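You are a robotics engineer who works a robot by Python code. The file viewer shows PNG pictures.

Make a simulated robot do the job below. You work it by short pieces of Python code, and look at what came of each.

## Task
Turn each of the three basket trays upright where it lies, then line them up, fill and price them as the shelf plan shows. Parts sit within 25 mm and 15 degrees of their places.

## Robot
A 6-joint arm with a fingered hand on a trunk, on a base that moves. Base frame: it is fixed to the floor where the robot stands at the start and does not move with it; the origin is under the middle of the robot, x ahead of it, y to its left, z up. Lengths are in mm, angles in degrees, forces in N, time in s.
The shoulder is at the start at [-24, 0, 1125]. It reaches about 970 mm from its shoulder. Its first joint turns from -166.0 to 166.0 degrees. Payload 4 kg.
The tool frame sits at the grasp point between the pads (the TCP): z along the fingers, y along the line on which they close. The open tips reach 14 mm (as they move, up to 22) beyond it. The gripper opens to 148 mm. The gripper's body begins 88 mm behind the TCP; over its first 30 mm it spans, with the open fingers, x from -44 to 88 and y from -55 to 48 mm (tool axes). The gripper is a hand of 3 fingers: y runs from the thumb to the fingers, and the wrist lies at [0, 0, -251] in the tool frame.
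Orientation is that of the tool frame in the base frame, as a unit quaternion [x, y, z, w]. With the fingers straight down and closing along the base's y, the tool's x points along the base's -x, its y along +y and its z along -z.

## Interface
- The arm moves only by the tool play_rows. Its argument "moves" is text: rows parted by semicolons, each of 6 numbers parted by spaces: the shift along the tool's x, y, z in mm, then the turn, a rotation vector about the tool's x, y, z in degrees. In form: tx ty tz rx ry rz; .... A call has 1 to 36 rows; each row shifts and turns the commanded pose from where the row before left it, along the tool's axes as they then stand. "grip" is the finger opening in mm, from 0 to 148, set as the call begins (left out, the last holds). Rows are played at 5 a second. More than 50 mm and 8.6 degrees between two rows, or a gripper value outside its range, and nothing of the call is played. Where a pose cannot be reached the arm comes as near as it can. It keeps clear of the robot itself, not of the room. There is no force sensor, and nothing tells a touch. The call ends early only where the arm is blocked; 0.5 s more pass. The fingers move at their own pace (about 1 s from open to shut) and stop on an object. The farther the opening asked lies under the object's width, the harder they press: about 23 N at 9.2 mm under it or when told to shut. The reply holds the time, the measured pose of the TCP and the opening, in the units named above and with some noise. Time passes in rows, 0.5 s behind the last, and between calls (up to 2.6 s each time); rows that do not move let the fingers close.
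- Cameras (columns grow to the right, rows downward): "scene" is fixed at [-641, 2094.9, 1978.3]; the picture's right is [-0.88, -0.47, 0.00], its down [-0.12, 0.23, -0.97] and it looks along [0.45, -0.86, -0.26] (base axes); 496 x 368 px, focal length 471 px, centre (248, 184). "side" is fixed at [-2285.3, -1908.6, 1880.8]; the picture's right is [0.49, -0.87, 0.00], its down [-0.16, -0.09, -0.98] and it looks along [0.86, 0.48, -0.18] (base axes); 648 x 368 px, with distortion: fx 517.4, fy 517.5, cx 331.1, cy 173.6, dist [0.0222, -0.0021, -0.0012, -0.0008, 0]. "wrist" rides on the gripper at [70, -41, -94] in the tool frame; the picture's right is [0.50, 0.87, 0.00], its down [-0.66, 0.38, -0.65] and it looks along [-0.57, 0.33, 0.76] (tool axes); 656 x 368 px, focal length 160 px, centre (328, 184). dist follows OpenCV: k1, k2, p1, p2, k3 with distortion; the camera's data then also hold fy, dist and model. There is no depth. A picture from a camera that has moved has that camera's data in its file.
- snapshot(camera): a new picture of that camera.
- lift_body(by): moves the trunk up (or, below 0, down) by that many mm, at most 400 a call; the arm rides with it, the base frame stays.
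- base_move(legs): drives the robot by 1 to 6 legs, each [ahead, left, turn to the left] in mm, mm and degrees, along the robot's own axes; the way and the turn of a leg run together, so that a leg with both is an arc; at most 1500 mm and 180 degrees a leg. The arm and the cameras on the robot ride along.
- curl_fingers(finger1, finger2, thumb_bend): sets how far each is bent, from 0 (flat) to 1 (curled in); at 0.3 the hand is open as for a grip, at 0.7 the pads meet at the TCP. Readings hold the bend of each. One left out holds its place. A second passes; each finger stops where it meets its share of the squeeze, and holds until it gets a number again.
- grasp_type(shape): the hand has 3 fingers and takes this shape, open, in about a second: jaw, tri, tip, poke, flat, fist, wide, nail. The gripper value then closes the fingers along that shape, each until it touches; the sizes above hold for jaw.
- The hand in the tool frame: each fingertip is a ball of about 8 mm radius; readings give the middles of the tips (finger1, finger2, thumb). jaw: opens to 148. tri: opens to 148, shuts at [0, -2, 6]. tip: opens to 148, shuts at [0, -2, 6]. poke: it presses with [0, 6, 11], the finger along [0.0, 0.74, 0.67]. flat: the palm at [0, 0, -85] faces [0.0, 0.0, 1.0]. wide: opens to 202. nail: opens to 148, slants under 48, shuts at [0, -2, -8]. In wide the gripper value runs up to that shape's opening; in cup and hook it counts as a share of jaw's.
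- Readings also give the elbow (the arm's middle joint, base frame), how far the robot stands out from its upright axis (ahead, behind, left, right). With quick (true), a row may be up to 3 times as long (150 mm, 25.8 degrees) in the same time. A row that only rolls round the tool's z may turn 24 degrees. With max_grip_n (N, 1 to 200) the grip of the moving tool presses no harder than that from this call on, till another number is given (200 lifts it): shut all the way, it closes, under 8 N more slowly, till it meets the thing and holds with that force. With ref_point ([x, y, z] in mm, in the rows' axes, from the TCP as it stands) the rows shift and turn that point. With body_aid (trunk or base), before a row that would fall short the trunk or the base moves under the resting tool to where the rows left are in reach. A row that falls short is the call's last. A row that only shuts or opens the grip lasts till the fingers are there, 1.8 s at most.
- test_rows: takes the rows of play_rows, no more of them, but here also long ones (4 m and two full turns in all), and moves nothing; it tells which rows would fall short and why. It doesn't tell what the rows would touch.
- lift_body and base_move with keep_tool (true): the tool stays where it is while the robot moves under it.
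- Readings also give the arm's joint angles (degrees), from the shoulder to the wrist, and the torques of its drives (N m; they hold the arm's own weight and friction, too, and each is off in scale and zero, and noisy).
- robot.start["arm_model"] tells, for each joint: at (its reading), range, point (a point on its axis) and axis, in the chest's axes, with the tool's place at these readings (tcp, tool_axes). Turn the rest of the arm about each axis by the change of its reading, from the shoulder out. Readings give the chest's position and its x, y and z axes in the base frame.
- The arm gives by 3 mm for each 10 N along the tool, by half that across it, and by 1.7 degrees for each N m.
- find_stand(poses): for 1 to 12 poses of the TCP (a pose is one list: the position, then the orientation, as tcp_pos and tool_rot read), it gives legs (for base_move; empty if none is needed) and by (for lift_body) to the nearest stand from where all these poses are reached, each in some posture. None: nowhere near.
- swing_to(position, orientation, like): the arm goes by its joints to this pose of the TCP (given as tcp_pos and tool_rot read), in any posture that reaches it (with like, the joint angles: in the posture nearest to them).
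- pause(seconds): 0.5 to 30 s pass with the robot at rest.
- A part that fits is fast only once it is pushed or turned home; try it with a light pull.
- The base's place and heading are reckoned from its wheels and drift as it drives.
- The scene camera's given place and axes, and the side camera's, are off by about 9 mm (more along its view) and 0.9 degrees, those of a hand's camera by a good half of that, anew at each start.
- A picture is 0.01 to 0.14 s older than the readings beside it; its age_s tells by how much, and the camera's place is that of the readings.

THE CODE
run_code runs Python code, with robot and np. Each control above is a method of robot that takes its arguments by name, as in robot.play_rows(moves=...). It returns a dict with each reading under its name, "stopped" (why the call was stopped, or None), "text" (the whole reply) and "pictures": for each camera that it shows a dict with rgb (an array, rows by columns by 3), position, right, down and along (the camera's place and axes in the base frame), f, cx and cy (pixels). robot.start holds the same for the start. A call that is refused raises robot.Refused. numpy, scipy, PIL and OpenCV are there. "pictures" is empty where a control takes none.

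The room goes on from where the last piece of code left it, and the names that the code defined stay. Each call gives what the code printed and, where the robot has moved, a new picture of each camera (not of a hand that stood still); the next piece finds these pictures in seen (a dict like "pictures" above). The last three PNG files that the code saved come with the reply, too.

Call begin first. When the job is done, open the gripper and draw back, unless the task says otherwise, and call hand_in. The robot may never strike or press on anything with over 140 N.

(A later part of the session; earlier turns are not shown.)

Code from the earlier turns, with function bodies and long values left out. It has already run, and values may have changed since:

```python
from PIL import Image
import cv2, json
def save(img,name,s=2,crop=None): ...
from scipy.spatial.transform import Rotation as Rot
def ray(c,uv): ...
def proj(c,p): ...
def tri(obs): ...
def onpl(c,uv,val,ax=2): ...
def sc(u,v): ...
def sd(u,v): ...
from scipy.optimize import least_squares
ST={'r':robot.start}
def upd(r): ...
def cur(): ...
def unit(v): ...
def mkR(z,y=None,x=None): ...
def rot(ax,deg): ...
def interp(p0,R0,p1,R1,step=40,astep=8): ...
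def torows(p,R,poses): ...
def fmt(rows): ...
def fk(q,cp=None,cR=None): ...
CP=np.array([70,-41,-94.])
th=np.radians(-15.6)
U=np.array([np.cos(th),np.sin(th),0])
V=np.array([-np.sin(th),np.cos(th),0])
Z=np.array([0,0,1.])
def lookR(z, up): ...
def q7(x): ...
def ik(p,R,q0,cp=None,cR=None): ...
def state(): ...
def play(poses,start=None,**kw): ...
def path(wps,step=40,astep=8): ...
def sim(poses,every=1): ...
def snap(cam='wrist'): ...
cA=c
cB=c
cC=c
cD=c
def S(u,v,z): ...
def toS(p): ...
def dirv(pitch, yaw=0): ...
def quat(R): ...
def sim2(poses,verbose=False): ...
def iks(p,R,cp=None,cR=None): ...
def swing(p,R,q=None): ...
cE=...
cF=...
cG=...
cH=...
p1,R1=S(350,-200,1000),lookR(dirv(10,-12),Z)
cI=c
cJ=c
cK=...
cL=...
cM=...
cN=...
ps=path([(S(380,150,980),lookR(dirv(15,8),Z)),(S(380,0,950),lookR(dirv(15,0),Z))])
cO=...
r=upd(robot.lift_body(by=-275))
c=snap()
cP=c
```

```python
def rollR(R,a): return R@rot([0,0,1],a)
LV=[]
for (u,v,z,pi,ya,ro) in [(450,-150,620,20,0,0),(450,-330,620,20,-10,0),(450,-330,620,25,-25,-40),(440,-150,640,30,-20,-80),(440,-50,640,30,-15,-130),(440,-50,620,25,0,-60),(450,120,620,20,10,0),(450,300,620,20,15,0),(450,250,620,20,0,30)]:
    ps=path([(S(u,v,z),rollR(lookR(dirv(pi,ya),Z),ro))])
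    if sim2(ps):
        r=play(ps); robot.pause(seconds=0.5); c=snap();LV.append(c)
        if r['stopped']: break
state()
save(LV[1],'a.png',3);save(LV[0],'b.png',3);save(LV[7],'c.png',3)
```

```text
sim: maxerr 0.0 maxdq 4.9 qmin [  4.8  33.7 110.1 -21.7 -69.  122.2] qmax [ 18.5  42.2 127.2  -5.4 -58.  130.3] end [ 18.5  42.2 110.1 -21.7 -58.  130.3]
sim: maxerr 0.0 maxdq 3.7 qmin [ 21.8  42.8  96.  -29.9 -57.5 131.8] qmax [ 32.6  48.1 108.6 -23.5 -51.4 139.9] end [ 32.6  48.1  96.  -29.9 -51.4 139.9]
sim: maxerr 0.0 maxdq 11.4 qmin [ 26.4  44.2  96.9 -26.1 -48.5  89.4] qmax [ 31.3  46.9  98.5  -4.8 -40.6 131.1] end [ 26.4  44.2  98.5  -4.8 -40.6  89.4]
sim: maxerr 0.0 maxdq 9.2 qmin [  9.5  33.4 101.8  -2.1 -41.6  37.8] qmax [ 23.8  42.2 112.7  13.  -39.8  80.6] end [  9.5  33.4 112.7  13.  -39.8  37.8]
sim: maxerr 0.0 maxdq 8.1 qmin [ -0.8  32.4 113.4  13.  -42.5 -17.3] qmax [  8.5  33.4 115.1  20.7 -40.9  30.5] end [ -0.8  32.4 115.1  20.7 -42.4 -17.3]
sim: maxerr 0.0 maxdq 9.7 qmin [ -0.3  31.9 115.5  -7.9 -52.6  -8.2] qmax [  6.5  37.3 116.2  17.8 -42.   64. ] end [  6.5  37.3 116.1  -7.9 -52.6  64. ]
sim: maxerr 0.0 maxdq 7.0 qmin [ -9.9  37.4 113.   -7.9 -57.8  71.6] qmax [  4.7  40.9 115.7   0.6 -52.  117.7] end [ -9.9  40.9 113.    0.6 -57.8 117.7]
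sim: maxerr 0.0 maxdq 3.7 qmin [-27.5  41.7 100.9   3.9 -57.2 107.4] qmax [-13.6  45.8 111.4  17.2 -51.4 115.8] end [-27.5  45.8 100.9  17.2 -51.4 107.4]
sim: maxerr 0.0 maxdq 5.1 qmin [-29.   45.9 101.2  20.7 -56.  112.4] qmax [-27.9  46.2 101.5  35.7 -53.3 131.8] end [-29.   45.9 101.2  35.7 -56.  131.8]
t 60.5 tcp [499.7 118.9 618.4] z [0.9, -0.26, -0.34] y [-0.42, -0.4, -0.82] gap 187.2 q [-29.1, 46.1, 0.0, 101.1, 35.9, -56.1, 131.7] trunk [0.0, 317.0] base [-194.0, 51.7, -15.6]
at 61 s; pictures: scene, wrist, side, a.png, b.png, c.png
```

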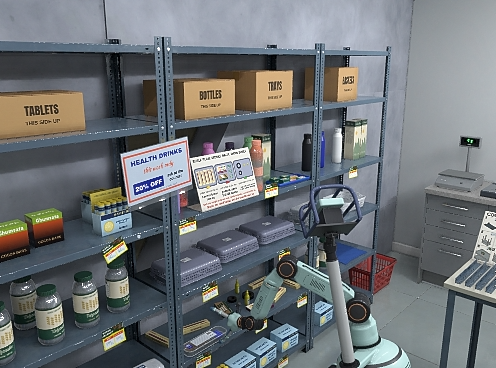

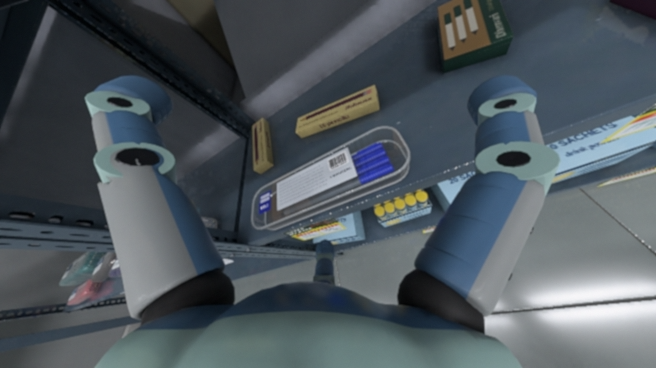

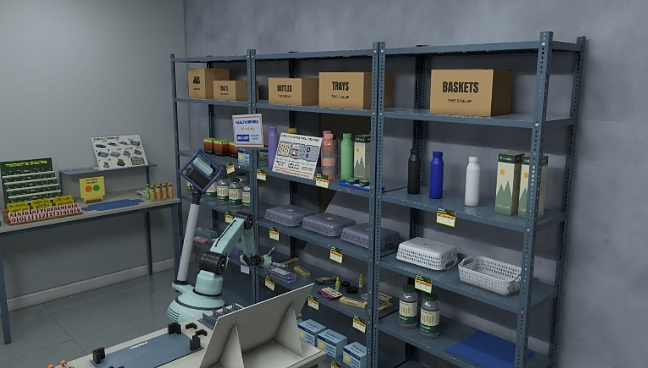

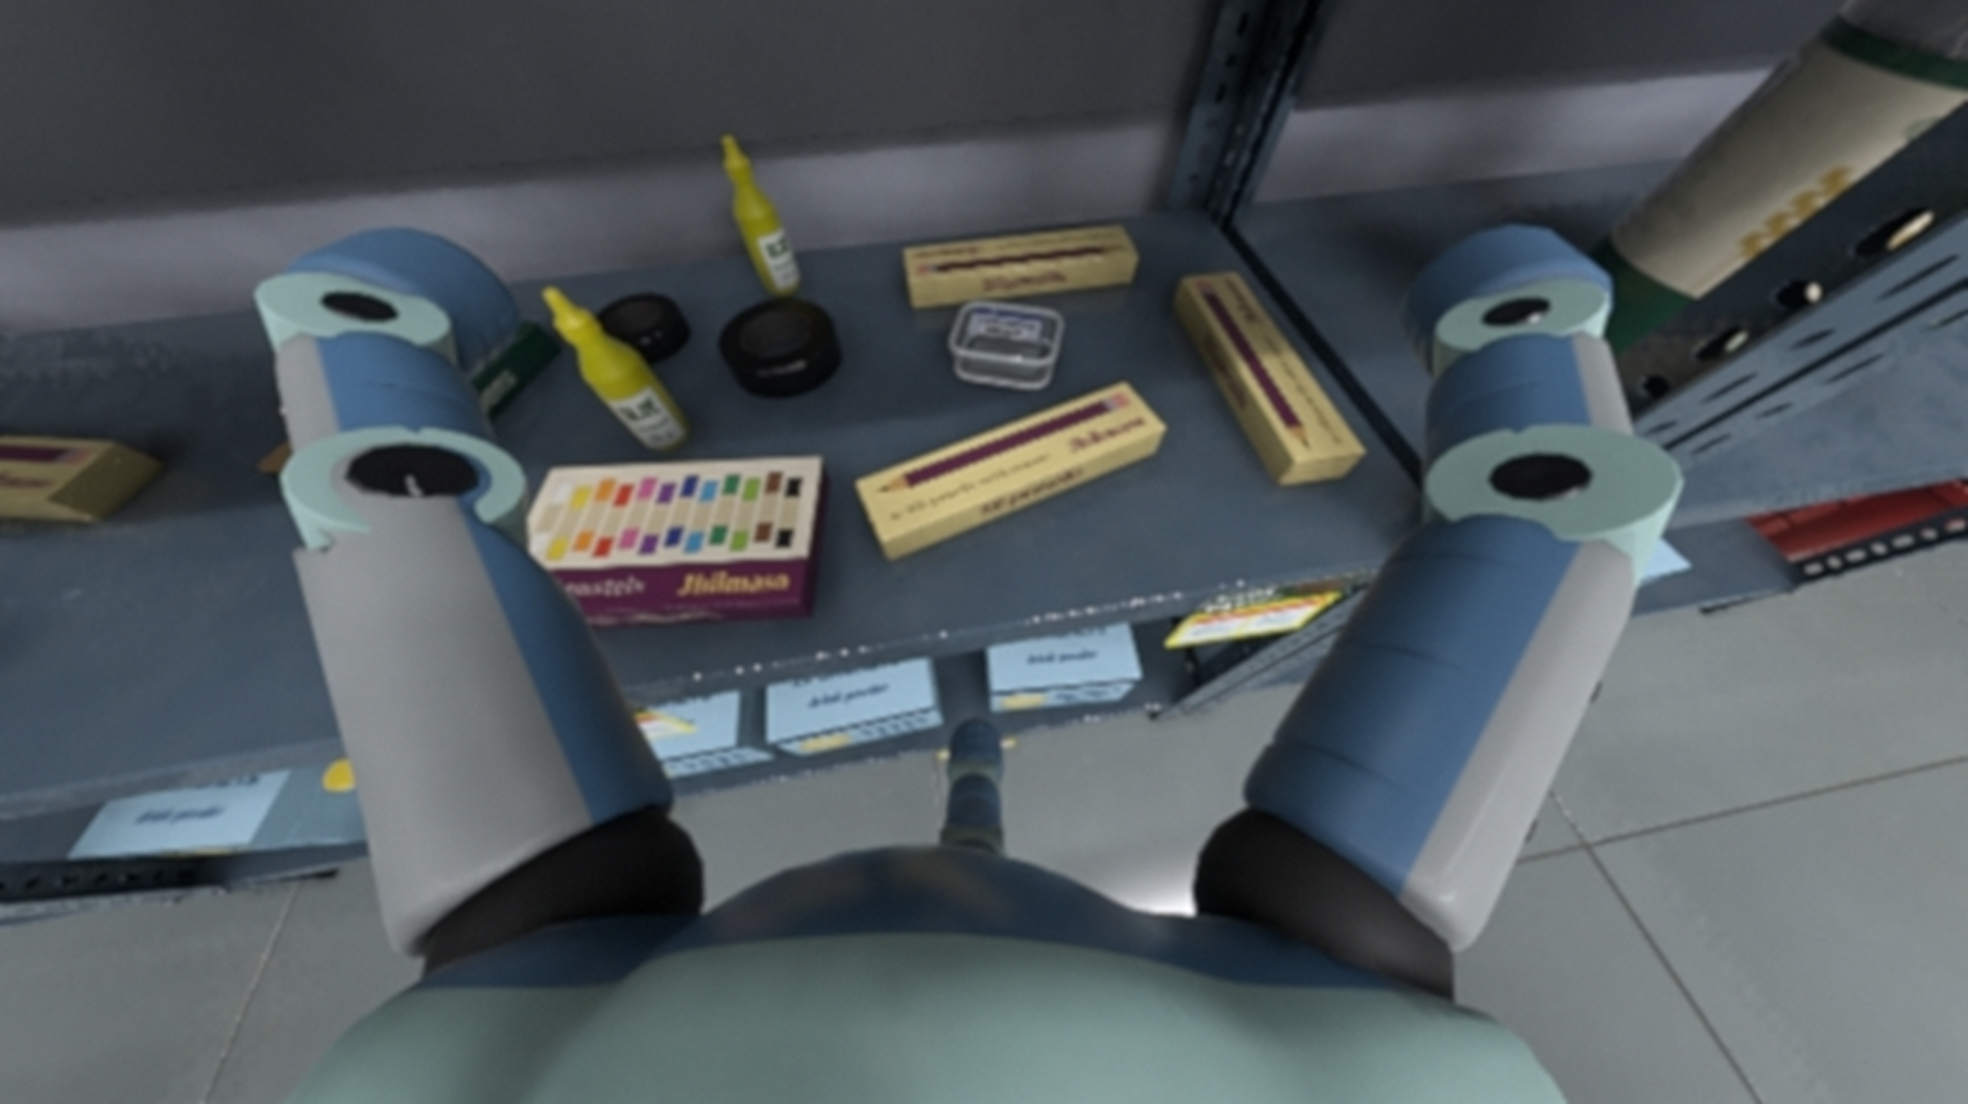

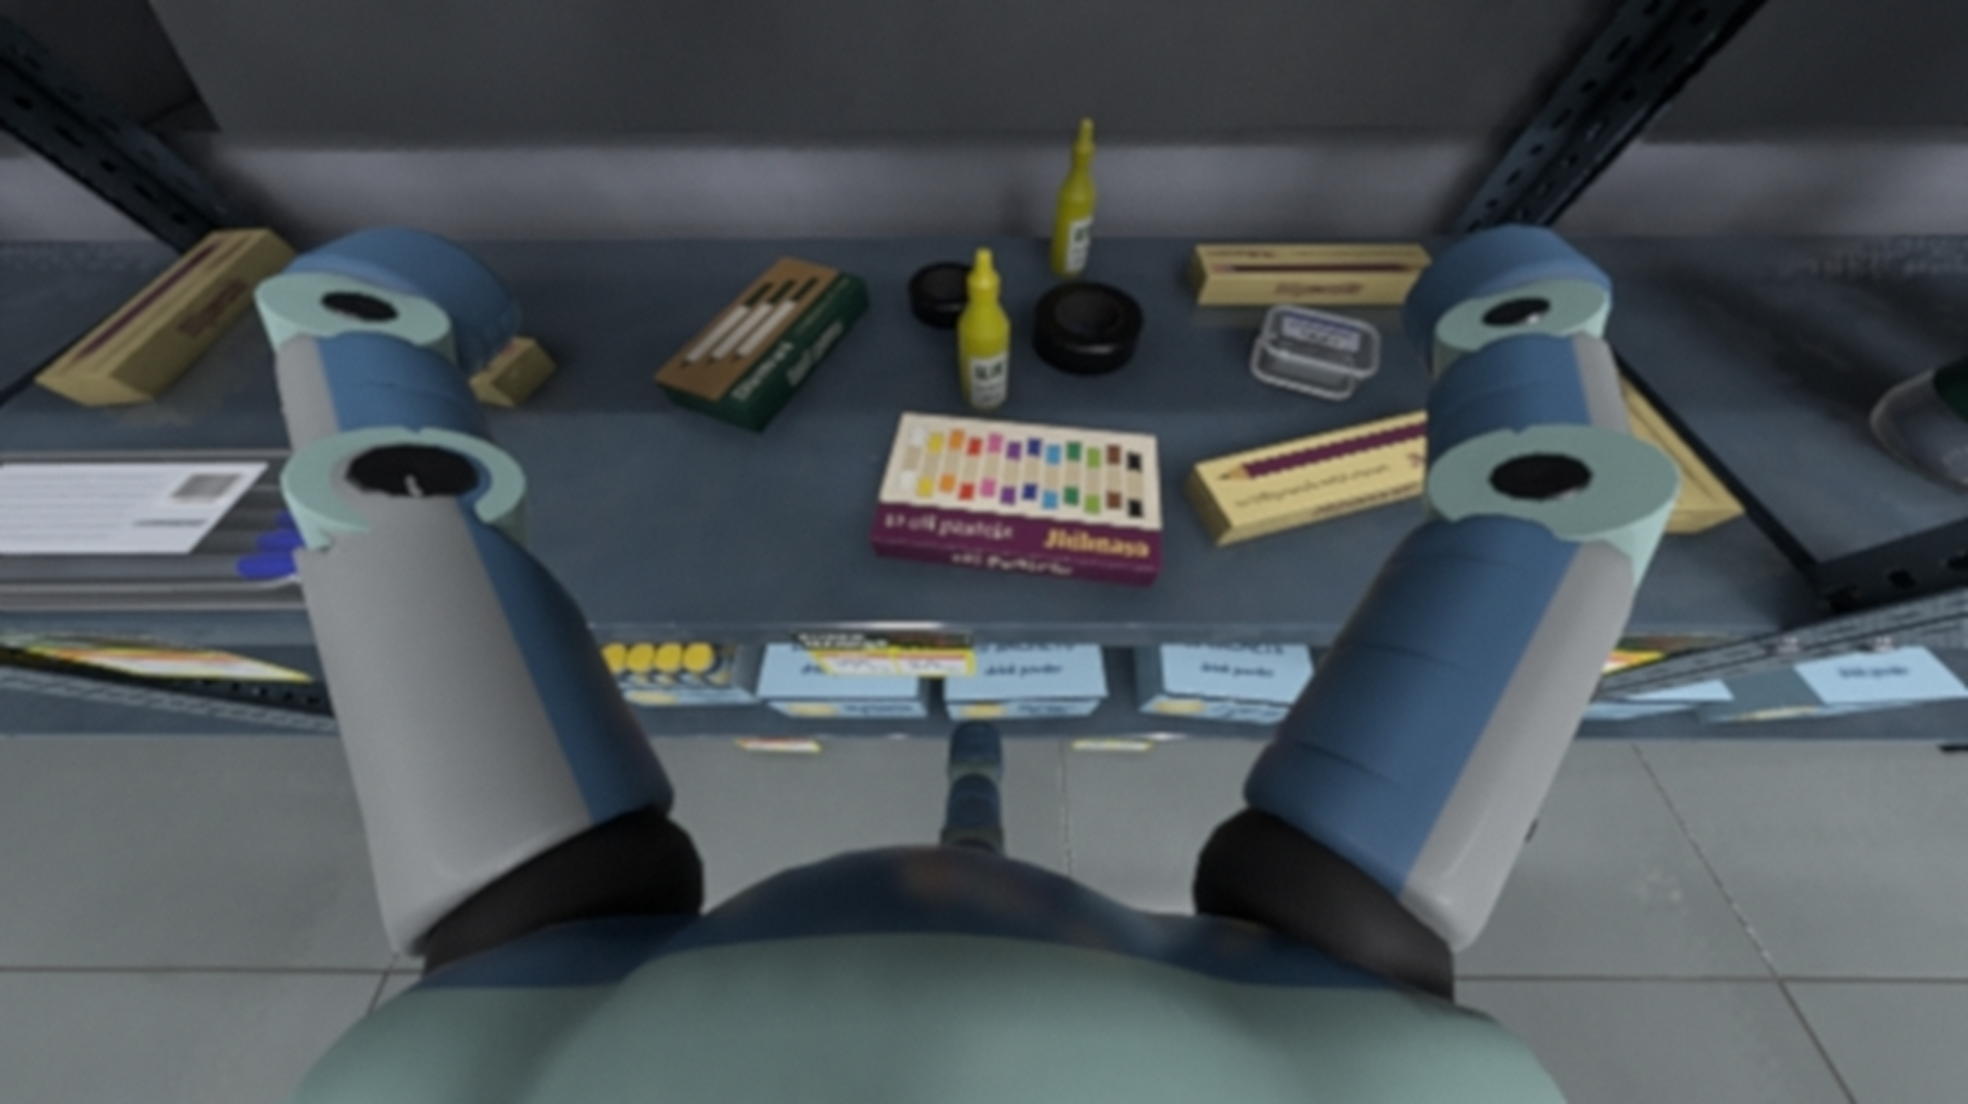

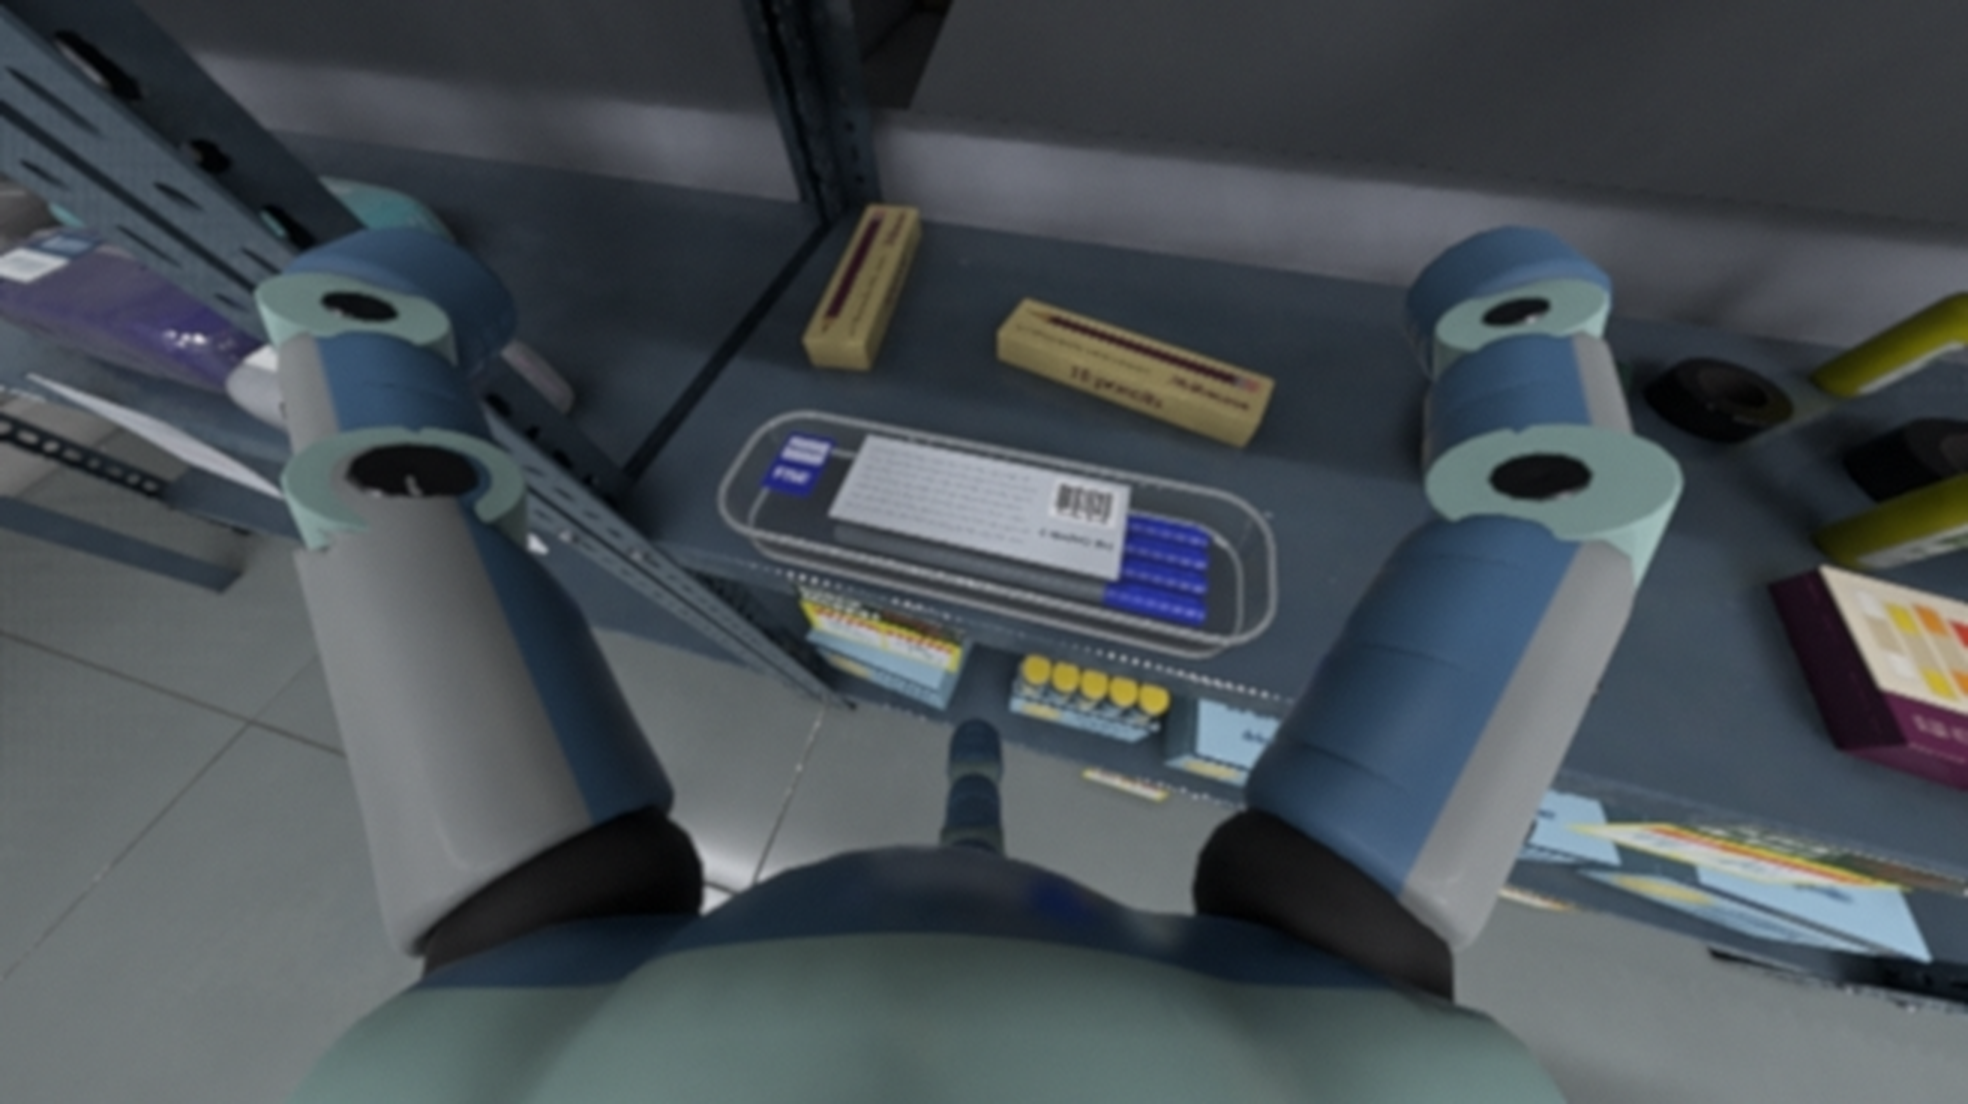

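```python
MASK=np.full((368,656),255,np.uint8)
for poly in ([(80,95),(130,68),(178,95),(182,170),(228,262),(240,300),(135,330),(92,180)],[(462,100),(505,68),(543,95),(566,160),(492,335),(392,300),(412,250),(470,165)],[(90,368),(130,310),(325,275),(490,310),(530,368)],[(310,235),(340,235),(340,290),(310,290)]):
    cv2.fillPoly(MASK,[np.array(poly,np.int32)],0)
sift=cv2.SIFT_create(contrastThreshold=0.02)
def feats(c):
    g=cv2.cvtColor(c['rgb'],cv2.COLOR_RGB2GRAY);g=cv2.resize(g,None,fx=2,fy=2,interpolation=cv2.INTER_CUBIC)
    k,d=sift.detectAndCompute(g,cv2.resize(MASK,None,fx=2,fy=2,interpolation=cv2.INTER_NEAREST))
    return np.array([((x.pt[0]+.25)/2,(x.pt[1]+.25)/2) for x in k]),d
views=LV+[cP,cO,cN,cM,cL,cK,cJ,cI,cH,cG,cF,cE]
F=[feats(c) for c in views];print([len(f[0]) for f in F])
def CM(c): return np.stack([c['right'],c['down'],c['along']],1)
bf=cv2.BFMatcher()
pairs=[]
for i in range(len(views)):
  for j in range(i+1,len(views)):
    if np.linalg.norm(views[i]['position']-views[j]['position'])>450: continue
    for m,n in bf.knnMatch(F[i][1],F[j][1],k=2):
        if m.distance<0.7*n.distance:
            a,b=F[i][0][m.queryIdx],F[j][0][m.trainIdx]
            p,e=tri([(views[i],a),(views[j],b)])
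            s=toS(p)
            if 480<s[0]<1000 and np.linalg.norm(proj(views[i],p)[0]-a)<3 and np.linalg.norm(proj(views[j],p)[0]-b)<3: pairs.append((i,m.queryIdx,j,m.trainIdx))
print(len(pairs))
par={}
def find(x):
    while par.setdefault(x,x)!=x: x=par[x]
    return x
for i,a,j,b in pairs: par[find((i,a))]=find((j,b))
tr={}
for x in list(par): tr.setdefault(find(x),[]).append(x)
tracks=[t for t in tr.values() if len(set(i for i,_ in t))==len(t)]
print(len(tracks),np.bincount([len(t) for t in tracks]))
from scipy.sparse import lil_matrix
X0=np.array([tri([(views[i],F[i][0][a]) for i,a in t])[0] for t in tracks])
oi=np.array([i for t in tracks for i,a in t]);ot=np.array([k for k,t in enumerate(tracks) for _ in t]);ouv=np.array([F[i][0][a] for t in tracks for i,a in t])
VP=np.array([c['position'] for c in views]);VR=np.array([Rot.from_matrix(CM(c)).as_matrix() for c in views]);nv=len(views)
def res(x):
    m=x[:7];dv=x[7:7+6*nv].reshape(nv,6);X=x[7+6*nv:].reshape(-1,3)
    Rr=VR@Rot.from_rotvec(np.radians(m[3:6])).as_matrix()@Rot.from_rotvec(np.radians(dv[:,3:])).as_matrix()
    Pp=VP+VR@m[:3]+dv[:,:3]
    d=np.einsum('nij,ni->nj',Rr[oi],X[ot]-Pp[oi])
    uv=np.array([328,184])+(160+m[6])*d[:,:2]/d[:,2:]
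    return np.r_[((uv-ouv)/0.4).ravel(),(dv/np.array([1.5,1.5,1.5,.12,.12,.12])).ravel(),m/np.array([5,5,5,.6,.6,.6,.3])]
x0=np.r_[np.zeros(7+6*nv),X0.ravel()]
sp=lil_matrix((len(res(x0)),len(x0)),dtype=int)
for n_,(i,k) in enumerate(zip(oi,ot)):
    sp[2*n_:2*n_+2,:7]=1;sp[2*n_:2*n_+2,7+6*i:13+6*i]=1;sp[2*n_:2*n_+2,7+6*nv+3*k:10+6*nv+3*k]=1
for k in range(6*nv): sp[2*len(oi)+k,7+k]=1
for k in range(7): sp[2*len(oi)+6*nv+k,k]=1
s=least_squares(res,x0,jac_sparsity=sp,loss='soft_l1',x_scale='jac',max_nfev=80)
print(np.round(s.x[:7],2).tolist(),np.median(np.abs(res(x0)[:2*len(oi)]))*.4,np.median(np.abs(s.fun[:2*len(oi)]))*.4)
print(np.round(s.x[7:7+6*nv].reshape(nv,6),2).tolist())
```

```text
[829, 913, 1121, 1227, 808, 1006, 819, 1022, 933, 895, 2049, 1713, 1499, 1823, 1723, 1827, 1821, 1528, 1492, 1399, 926]
1936
958 [  0   0 733 132  49  15  13   3   6   2   3   1   1]
[4.16, 5.67, 5.39, -0.05, 0.08, 0.19, 0.17] 0.32433590172223603 0.10192533150924987
[[1.37, -0.05, -0.51, 0.02, 0.01, 0.02], [-0.12, 0.13, -0.58, 0.02, -0.03, 0.02], [-0.03, -0.08, -0.56, 0.07, -0.16, 0.05], [0.67, 0.79, -0.5, 0.04, -0.01, 0.01], [-1.4, -0.01, 0.6, 0.02, 0.22, 0.04], [0.03, -0.59, 0.66, -0.04, -0.03, -0.18], [-0.39, -1.54, 0.41, 0.09, -0.02, -0.02], [0.36, 0.11, -1.03, 0.03, -0.03, -0.17], [1.24, 0.17, -0.03, 0.08, -0.05, 0.02], [-0.83, -0.5, 0.56, -0.1, -0.01, -0.02], [-0.2, -0.35, -0.11, -0.06, -0.11, -0.04], [0.73, -0.25, -0.65, -0.22, -0.11, 0.02], [0.28, 0.15, 0.47, 0.0, 0.11, -0.18], [-1.49, 0.5, -0.02, 0.12, -0.04, -0.08], [0.7, -0.33, -0.03, 0.0, 0.02, 0.05], [0.28, 2.02, 0.95, -0.07, 0.1, 0.02], [-0.74, 2.37, 0.43, 0.15, 0.16, 0.08], [0.81, -1.65, 1.53, -0.18, -0.06, -0.02], [-0.81, 0.54, 0.13, -0.19, 0.02, 0.06], [-1.73, 0.2, -0.55, -0.04, 0.05, 0.12], [0.46, -0.61, -0.74, 0.06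, 0.11, 0.04]]
at 61 s; pictures: none, as the robot has not moved
```

```python
MNT=s.x[:7].copy();DV=s.x[7:7+6*nv].reshape(nv,6).copy()
def fix(c,dv=np.zeros(6)):
    if c.get('fixed'): return c
    R=Rot.from_matrix(CM(c)).as_matrix()
    Rr=R@Rot.from_rotvec(np.radians(MNT[3:6])).as_matrix()@Rot.from_rotvec(np.radians(dv[3:])).as_matrix()
    c['position']=c['position']+R@MNT[:3]+dv[:3];c['right'],c['down'],c['along']=Rr.T;c['f']=160+MNT[6];c['fixed']=True
    return c
for c,dv in zip(views,DV): fix(c,dv)
for c in (cA,cB,cC,cD): fix(c)
CRn=Rot.from_matrix(np.array([[0.5,0.866,0],[-0.656,0.379,-0.653],[-0.566,0.327,0.757]]).T).as_matrix()
CT={'position':CP.copy(),'right':CRn[:,0],'down':CRn[:,1],'along':CRn[:,2],'f':160,'cx':328,'cy':184}
print(proj(CT,ST['r']['fingertips'])*3);fix(CT);print(proj(CT,ST['r']['fingertips'])*3,CT['position'])
def T(*obs,s=3):
    p,e=tri([(c,(u/s,v/s)) for c,u,v in obs]); return toS(p),e
def PL(c,u,v,val,s=3,ax=2):
    o,d=ray(c,(u/s,v/s));o=toS(o);d=toS(d);return o+d*(val-o[ax])/d[ax]
print('labels',T((cL,1017,261),(cM,1360,278),(cN,1742,313)),T((cM,753,282),(cN,1050,293)),T((cH,996,286),(cL,1612,255)))
print('tag1 corners',T((cM,853,678),(cN,1112,718)),T((cM,712,661),(cN,948,687)))
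print('pastel top',T((LV[1],822,457),(LV[0],1157,435),(cP,1311,448)),T((LV[1],551,467),(LV[0],902,413),(cP,1107,432)))
print('pencil',T((LV[1],855,481),(LV[0],1194,461),(cP,1347,467)),T((LV[1],890,560),(LV[0],1218,546),(cP,1371,531)))
print('bottles tops',T((LV[1],728,137),(LV[0],1087,121),(cP,1232,216)),T((LV[1],550,291),(LV[0],984,251)))
print('blue',T((cE,1166,348),(cF,1050,175)),T((cE,1345,418),(cF,1243,237)),T((cE,949,391),(cF,788,198)))
```

```text
[[1479.8  362.5]
 [ 985.4  764.2]
 [ 483.4  361.3]]
[[1486.9  313.3]
 [ 974.3  755.1]
 [ 420.6  314.3]] [ 65.3 -33.5 -93.6]
labels (array([683.2, -26.7, 948.9]), array([1.5, 0.9, 0.6])) (array([637.8, 332.3, 949.4]), array([0.3, 0.3])) (array([ 680. , -395.3,  951.7]), array([1.6, 1.6]))
tag1 corners (array([471.4, 257. , 775.8]), array([0., 0.])) (array([475.2, 362.2, 764.6]), array([0., 0.]))
pastel top (array([ 588.8, -259.8,  501.8]), array([0.7, 0.5, 0.2])) (array([ 610.6, -103.7,  500.5]), array([0.5, 0.5, 0.2]))
pencil (array([ 567.3, -277.8,  502.6]), array([1.1, 0.9, 0.4])) (array([ 523.6, -290.3,  481.1]), array([0.3, 0.4, 0.3]))
bottles tops (array([ 800.6, -226.3,  579.8]), array([0.3, 0.2, 0.3])) (array([ 643.7, -155.5,  580.6]), array([0., 0.]))
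blue (array([ 601.9, -495. , 1259.2]), array([0.2, 0.2])) (array([ 529.4, -554.4, 1263.6]), array([0.2, 0.2])) (array([ 604.4, -374.6, 1275.2]), array([0.5, 0.5]))
at 61 s; pictures: none, as the robot has not moved
```

```python
XS=toS(s.x[7+6*nv:].reshape(-1,3))
def ang(t,X):
    d=[unit(X-views[i]['position']) for i,_ in t]; return max(np.degrees(np.arccos(np.clip(a@b,-1,1))) for a in d for b in d)
XB=s.x[7+6*nv:].reshape(-1,3)
good=np.array([ang(t,X)>10 for t,X in zip(tracks,XB)])
G=XS[good]
im=np.full((1400,1500,3),255,np.uint8)
for z in range(0,1400,50):
    cv2.line(im,(0,1400-z),(1500,1400-z),(225,225,225),1);cv2.putText(im,str(z),(0,1400-z),0,.4,(0,0,0))
for u in range(450,1000,50):
    cv2.line(im,((u-430)*2,0),((u-430)*2,1400),(225,225,225),1);cv2.putText(im,str(u),((u-430)*2,12),0,.4,(0,0,0))
for p in G: cv2.circle(im,(int((p[0]-430)*2),int(1400-p[2])),2,(255,0,0) if p[1]>170 else ((0,150,0) if p[1]>-200 else (0,0,255)),-1)
Image.fromarray(im[:,:1150]).save('a.png')
save(cO,'b.png',3)
```

```text
at 61 s; pictures: a.png, b.png
```

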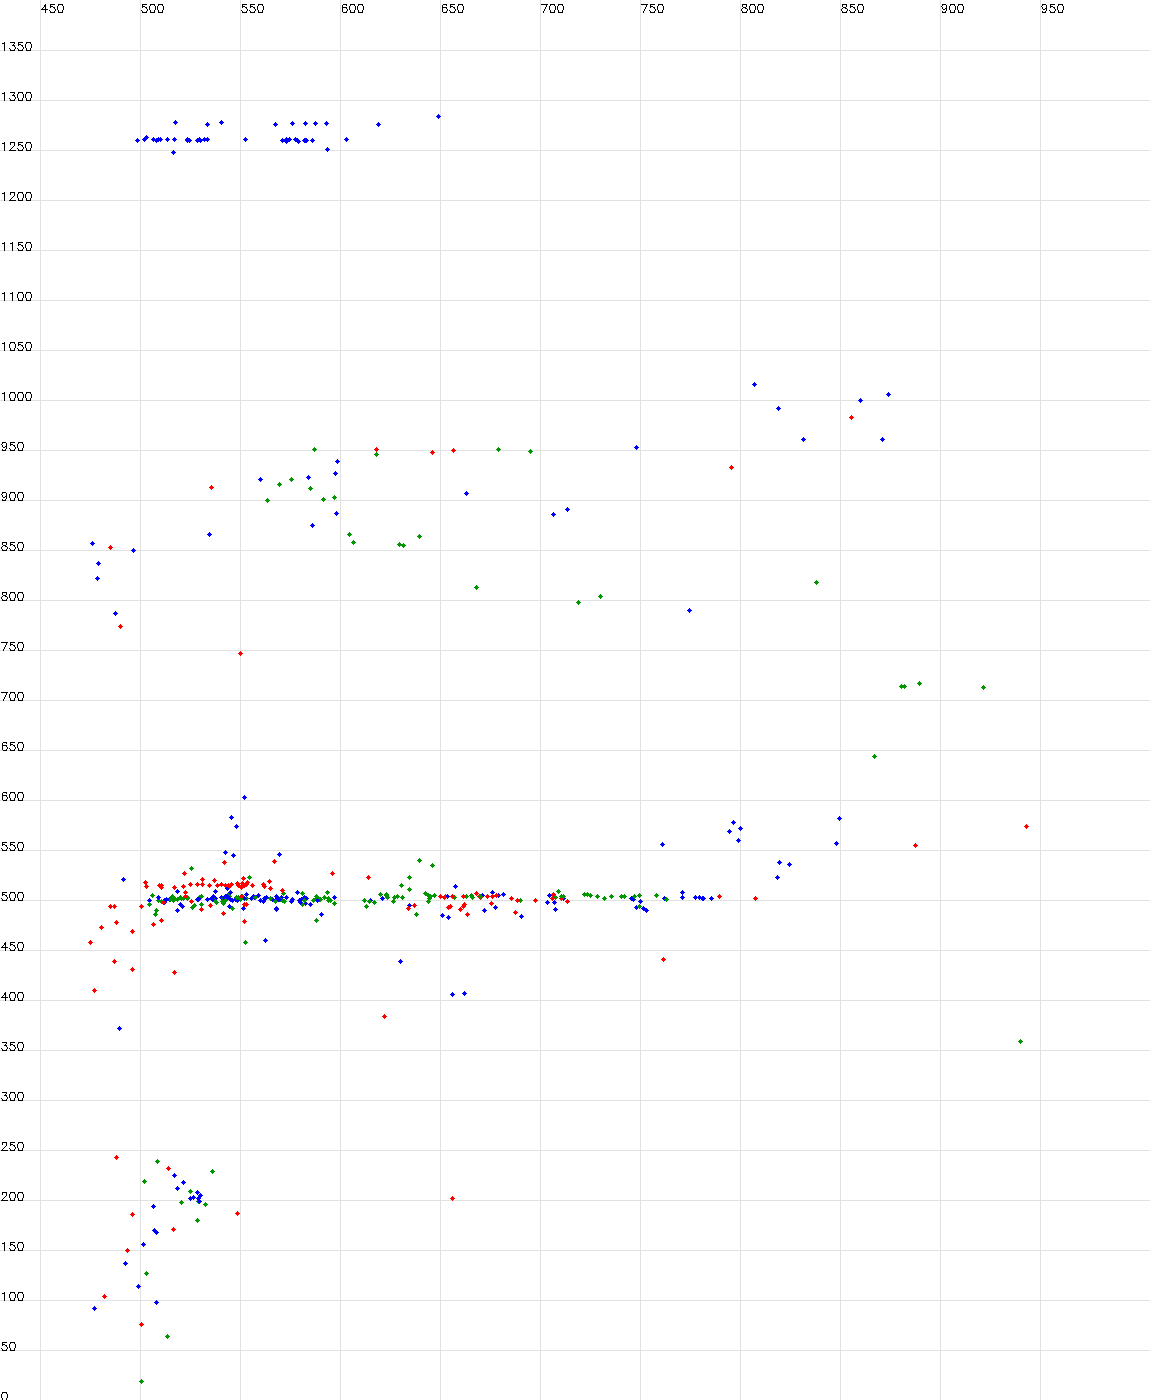

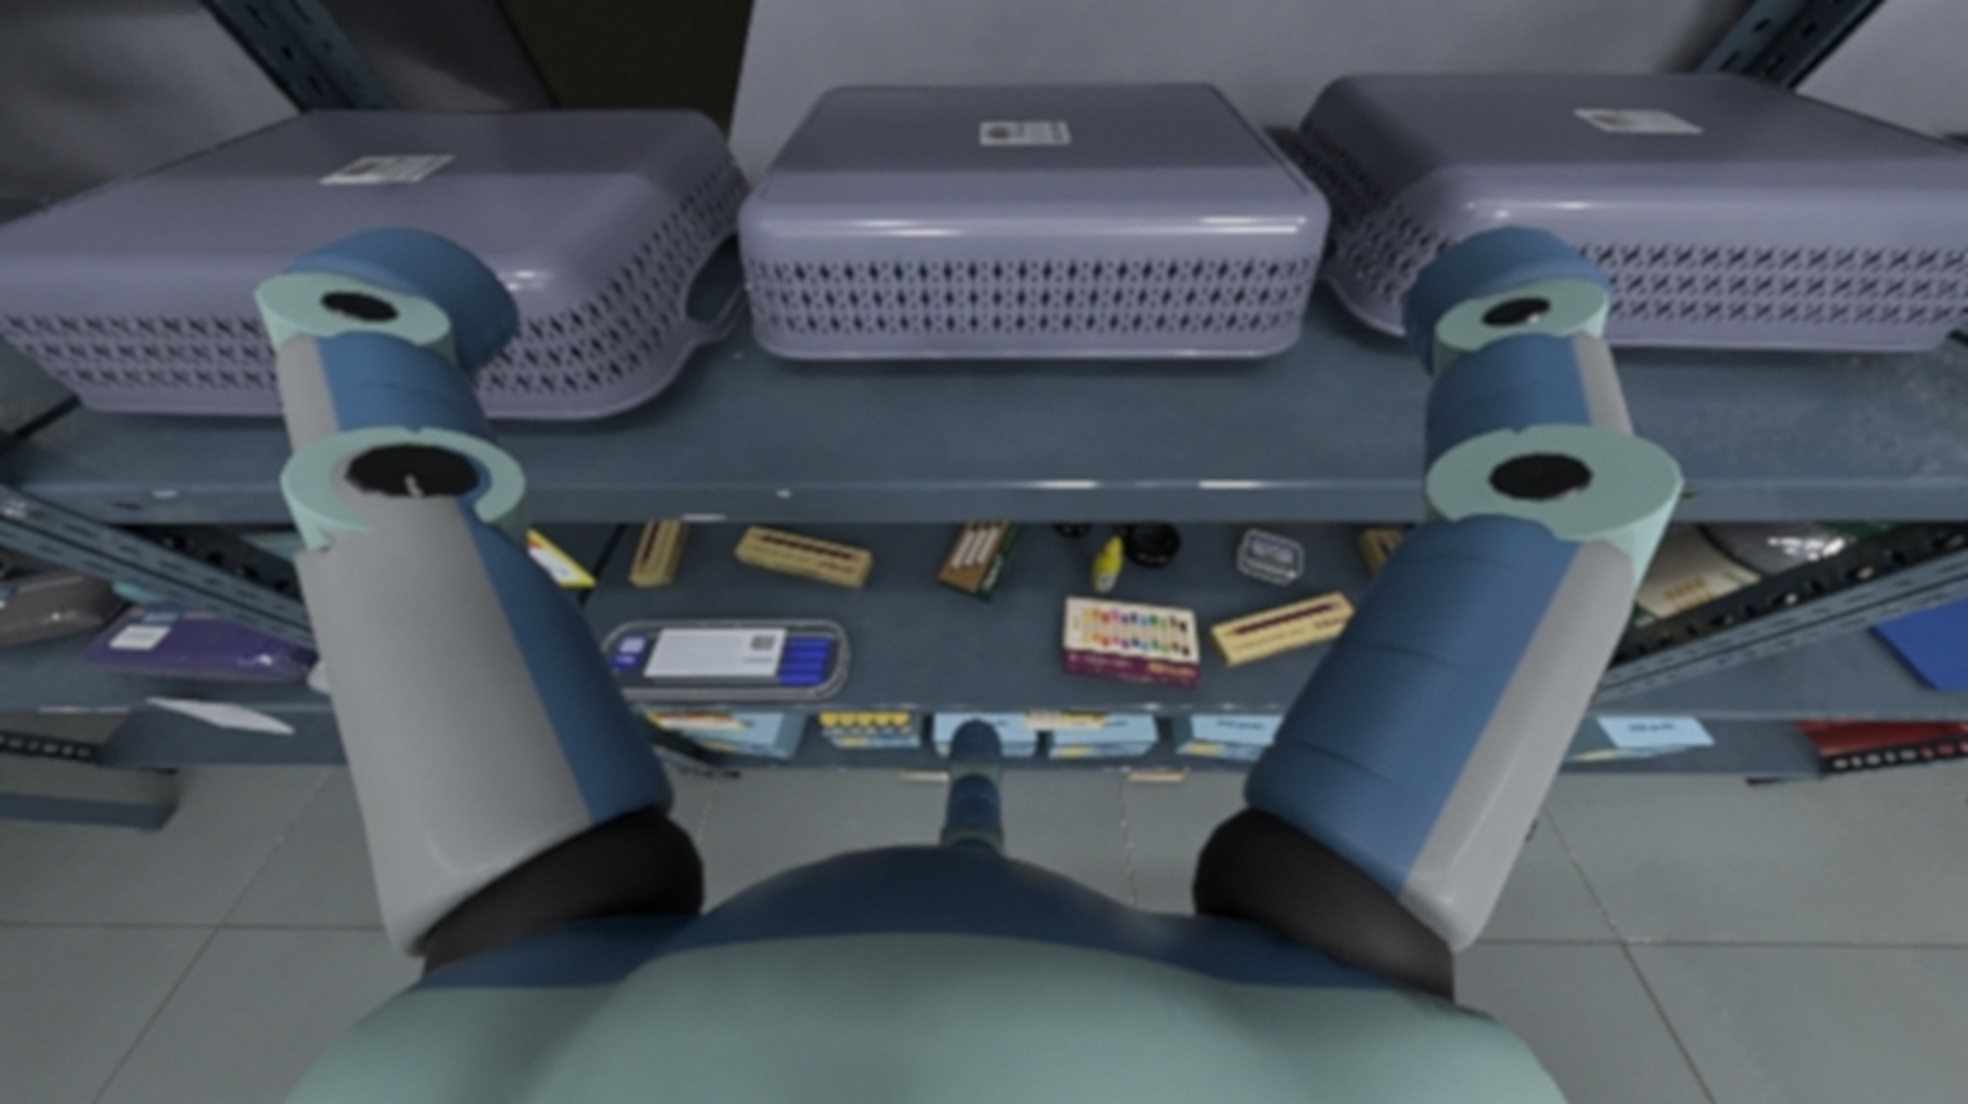

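```python
g5=lambda x,y:((200+x/5)*3,y/5*3)
E={'t':[(cL,600,612),(cL,900,613),(cL,1300,613),(cM,700,578),(cM,1000,616),(cM,1300,650),(cN,800,573),(cN,1100,630),(cN,1300,666),(cH,650,697),(cH,900,650),(cH,1150,603),(cO,200,480),(cO,700,483),(cO,1070,485),(cO,1230,485)],
'tb':[(cL,700,647),(cL,1200,647),(cO,800,520),(cO,1200,521),(cO,200,524)],
'l':[(LV[0],700,626),(LV[0],900,627),(LV[0],1200,627),(cP,900,590),(cP,1300,590),(LV[1],700,677),(LV[1],1170,598),(LV[7],850,588),(LV[7],1200,678),(cO,900,707),(cO,1200,709)],
'u':[(cE,760,770),(cE,1050,660),(cE,1350,553),(cF,660,578),(cF,1080,440),(cF,1220,392),(cG,*g5(100,495)),(cG,*g5(750,297)),(cG,*g5(1200,160))],
'ub':[(cG,*g5(800,440)),(cG,*g5(1250,290))],
'lk':[(LV[0],700,240),(LV[0],1400,238),(cP,700,302),(cP,1100,298),(cP,1800,293)]}
def resl(x):
    u0,k,zl,zt,zu,t,ub=x;out=[]
    for key,(uu,zz) in {'t':(u0,zt),'tb':(u0-1.5,zt-t),'l':(u0,zl),'u':(u0,zu),'ub':(u0-1.5,zu-t),'lk':(ub,zl)}.items():
        for c,a,b in E[key]:
            o,d=ray(c,(a/3,b/3));o=toS(o);d=toS(d);n=unit(np.cross(d,[k,1,0]));out.append(n@(o-[uu,0,zz]))
    return np.array(out)
f=least_squares(resl,[475,0,478,860,1240,35,880]);print(np.round(f.x,4).tolist(),f.fun)
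zl,zt,zu=f.x[2:5]
print('gapR',PL(LV[1],1230,232,zl),PL(LV[1],1410,465,zl),'gapL',PL(LV[7],820,230,zl),PL(LV[7],635,465,zl))
print('tray shelf gaps',PL(cH,1275,385,zt),PL(cH,1390,505,zt),PL(cN,725,425,zt),PL(cN,665,490,zt))
print('upright edge',PL(cH,1345,592,474,ax=0),PL(cH,1700,310,474,ax=0),PL(cN,722,590,474,ax=0),PL(cN,520,345,474,ax=0))
```

```text
[474.4349, 0.0071, 484.762, 867.6326, 1244.8272, 29.8807, 841.4815] [ 0.3 -0.2 -0.2  0.4 -0.8 -0.   0.9 -0.8 -0.8  1.   1.2  1.5  2.   0.  -1.3 -1.5 -0.8 -0.8  1.   0.3 -1.   0.3 -0.   0.3 -1.4 -1.   0.9  0.3  1.3  0.7  0.2
 -0.3 -0.8  0.3 -1.4 -0.4 -0.2  0.7 -0.7 -0.2  0.1 -0.2  1.2 -1.6 -1.   0.2  1.2  1.1]
gapR [ 796.4 -615.8  484.8] [ 529.  -611.7  484.8] gapL [805.4 543.4 484.8] [524.  543.3 484.8]
tray shelf gaps [ 648.8 -624.6  867.6] [ 509.8 -617.4  867.6] [586.2 541.9 867.6] [520.5 543.2 867.6]
upright edge [ 474.  -581.6  830.9] [ 474.  -615.2 1007.1] [474.  489.5 843.1] [474.  496.6 987.2]
at 61 s; pictures: none, as the robot has not moved
```

```python
O=S(472.3,-36,0)
def setframe(O_,thdeg):
    global O,U,V,th
    O=np.array(O_,float);th=np.radians(thdeg);U=np.array([np.cos(th),np.sin(th),0]);V=np.array([-np.sin(th),np.cos(th),0])
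setframe(O,-16.0)
def S(u,v,z): return O+u*U+v*V+z*Z
def toS(p): p=np.array(p,float)-O; return np.stack([p@U,p@V,p@Z],-1)
def dS(p): p=np.array(p,float); return np.stack([p@U,p@V,p@Z],-1)
def PL(c,u,v,val,s=3,ax=2):
    o,d=ray(c,(u/s,v/s));o=toS(o);d=dS(d);return o+d*(val-o[ax])/d[ax]
ZL,ZT,ZU=484,865,1245
TL,TR=tri([(cA,(433/3,49/3))]*1+[(cD,(375/3,0))])[0],None
pts=[T((cA,676,488),(cB,568,304),(cD,639,453)),T((cA,1051,488),(cB,1064,298),(cD,1047,449)),T((cA,893,262),(cD,871,197)),T((cA,1149,276),(cD,1155,209)),T((cB,1496,293),(cD,1404,445),(cC,1509,197)),T((cA,1047,458),(cB,1058,257),(cC,1060,166),(cD,1042,416))]
for p in pts: print(p)
A=np.array([p[0] for p in pts]);k=np.polyfit(A[:,2],A[:,0],1);print(k)
def rect(c,o,ex,ey,w,h,sc=2):
    xs,ys=np.meshgrid(np.arange(w*sc)/sc,np.arange(h*sc)/sc)
    Pn=o+xs[...,None]*ex+ys[...,None]*ey
    uv=proj(c,Pn.reshape(-1,3)).reshape(h*sc,w*sc,2).astype(np.float32)
    return cv2.remap(c['rgb'],uv[...,0]-.5,uv[...,1]-.5,cv2.INTER_CUBIC)
ey=-unit(k[0]*U+Z);o=S(np.polyval(k,1470),390,1470)
ims=[rect(c,o,-V,ey,450,150,4) for c in (cA,cD,cB)]
Image.fromarray(np.vstack(ims)).save('a.png')
```

```text
(array([  47.5,  313.5, 1365.8]), array([1. , 2.1, 3. ]))
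(array([  44.4,  152.5, 1366.4]), array([1.1, 0.6, 1.7]))
(array([  80.2,  216.4, 1448.5]), array([0.3, 0.3]))
(array([  67.9,  117.7, 1442.8]), array([1., 1.]))
(array([  45.1,   17.3, 1366.7]), array([2.9, 2.4, 0.5]))
(array([  49.1,  154.4, 1377.8]), array([0.9, 0.5, 0.3, 1.5]))
[   0.4 -450.1]
at 61 s; pictures: a.png
```

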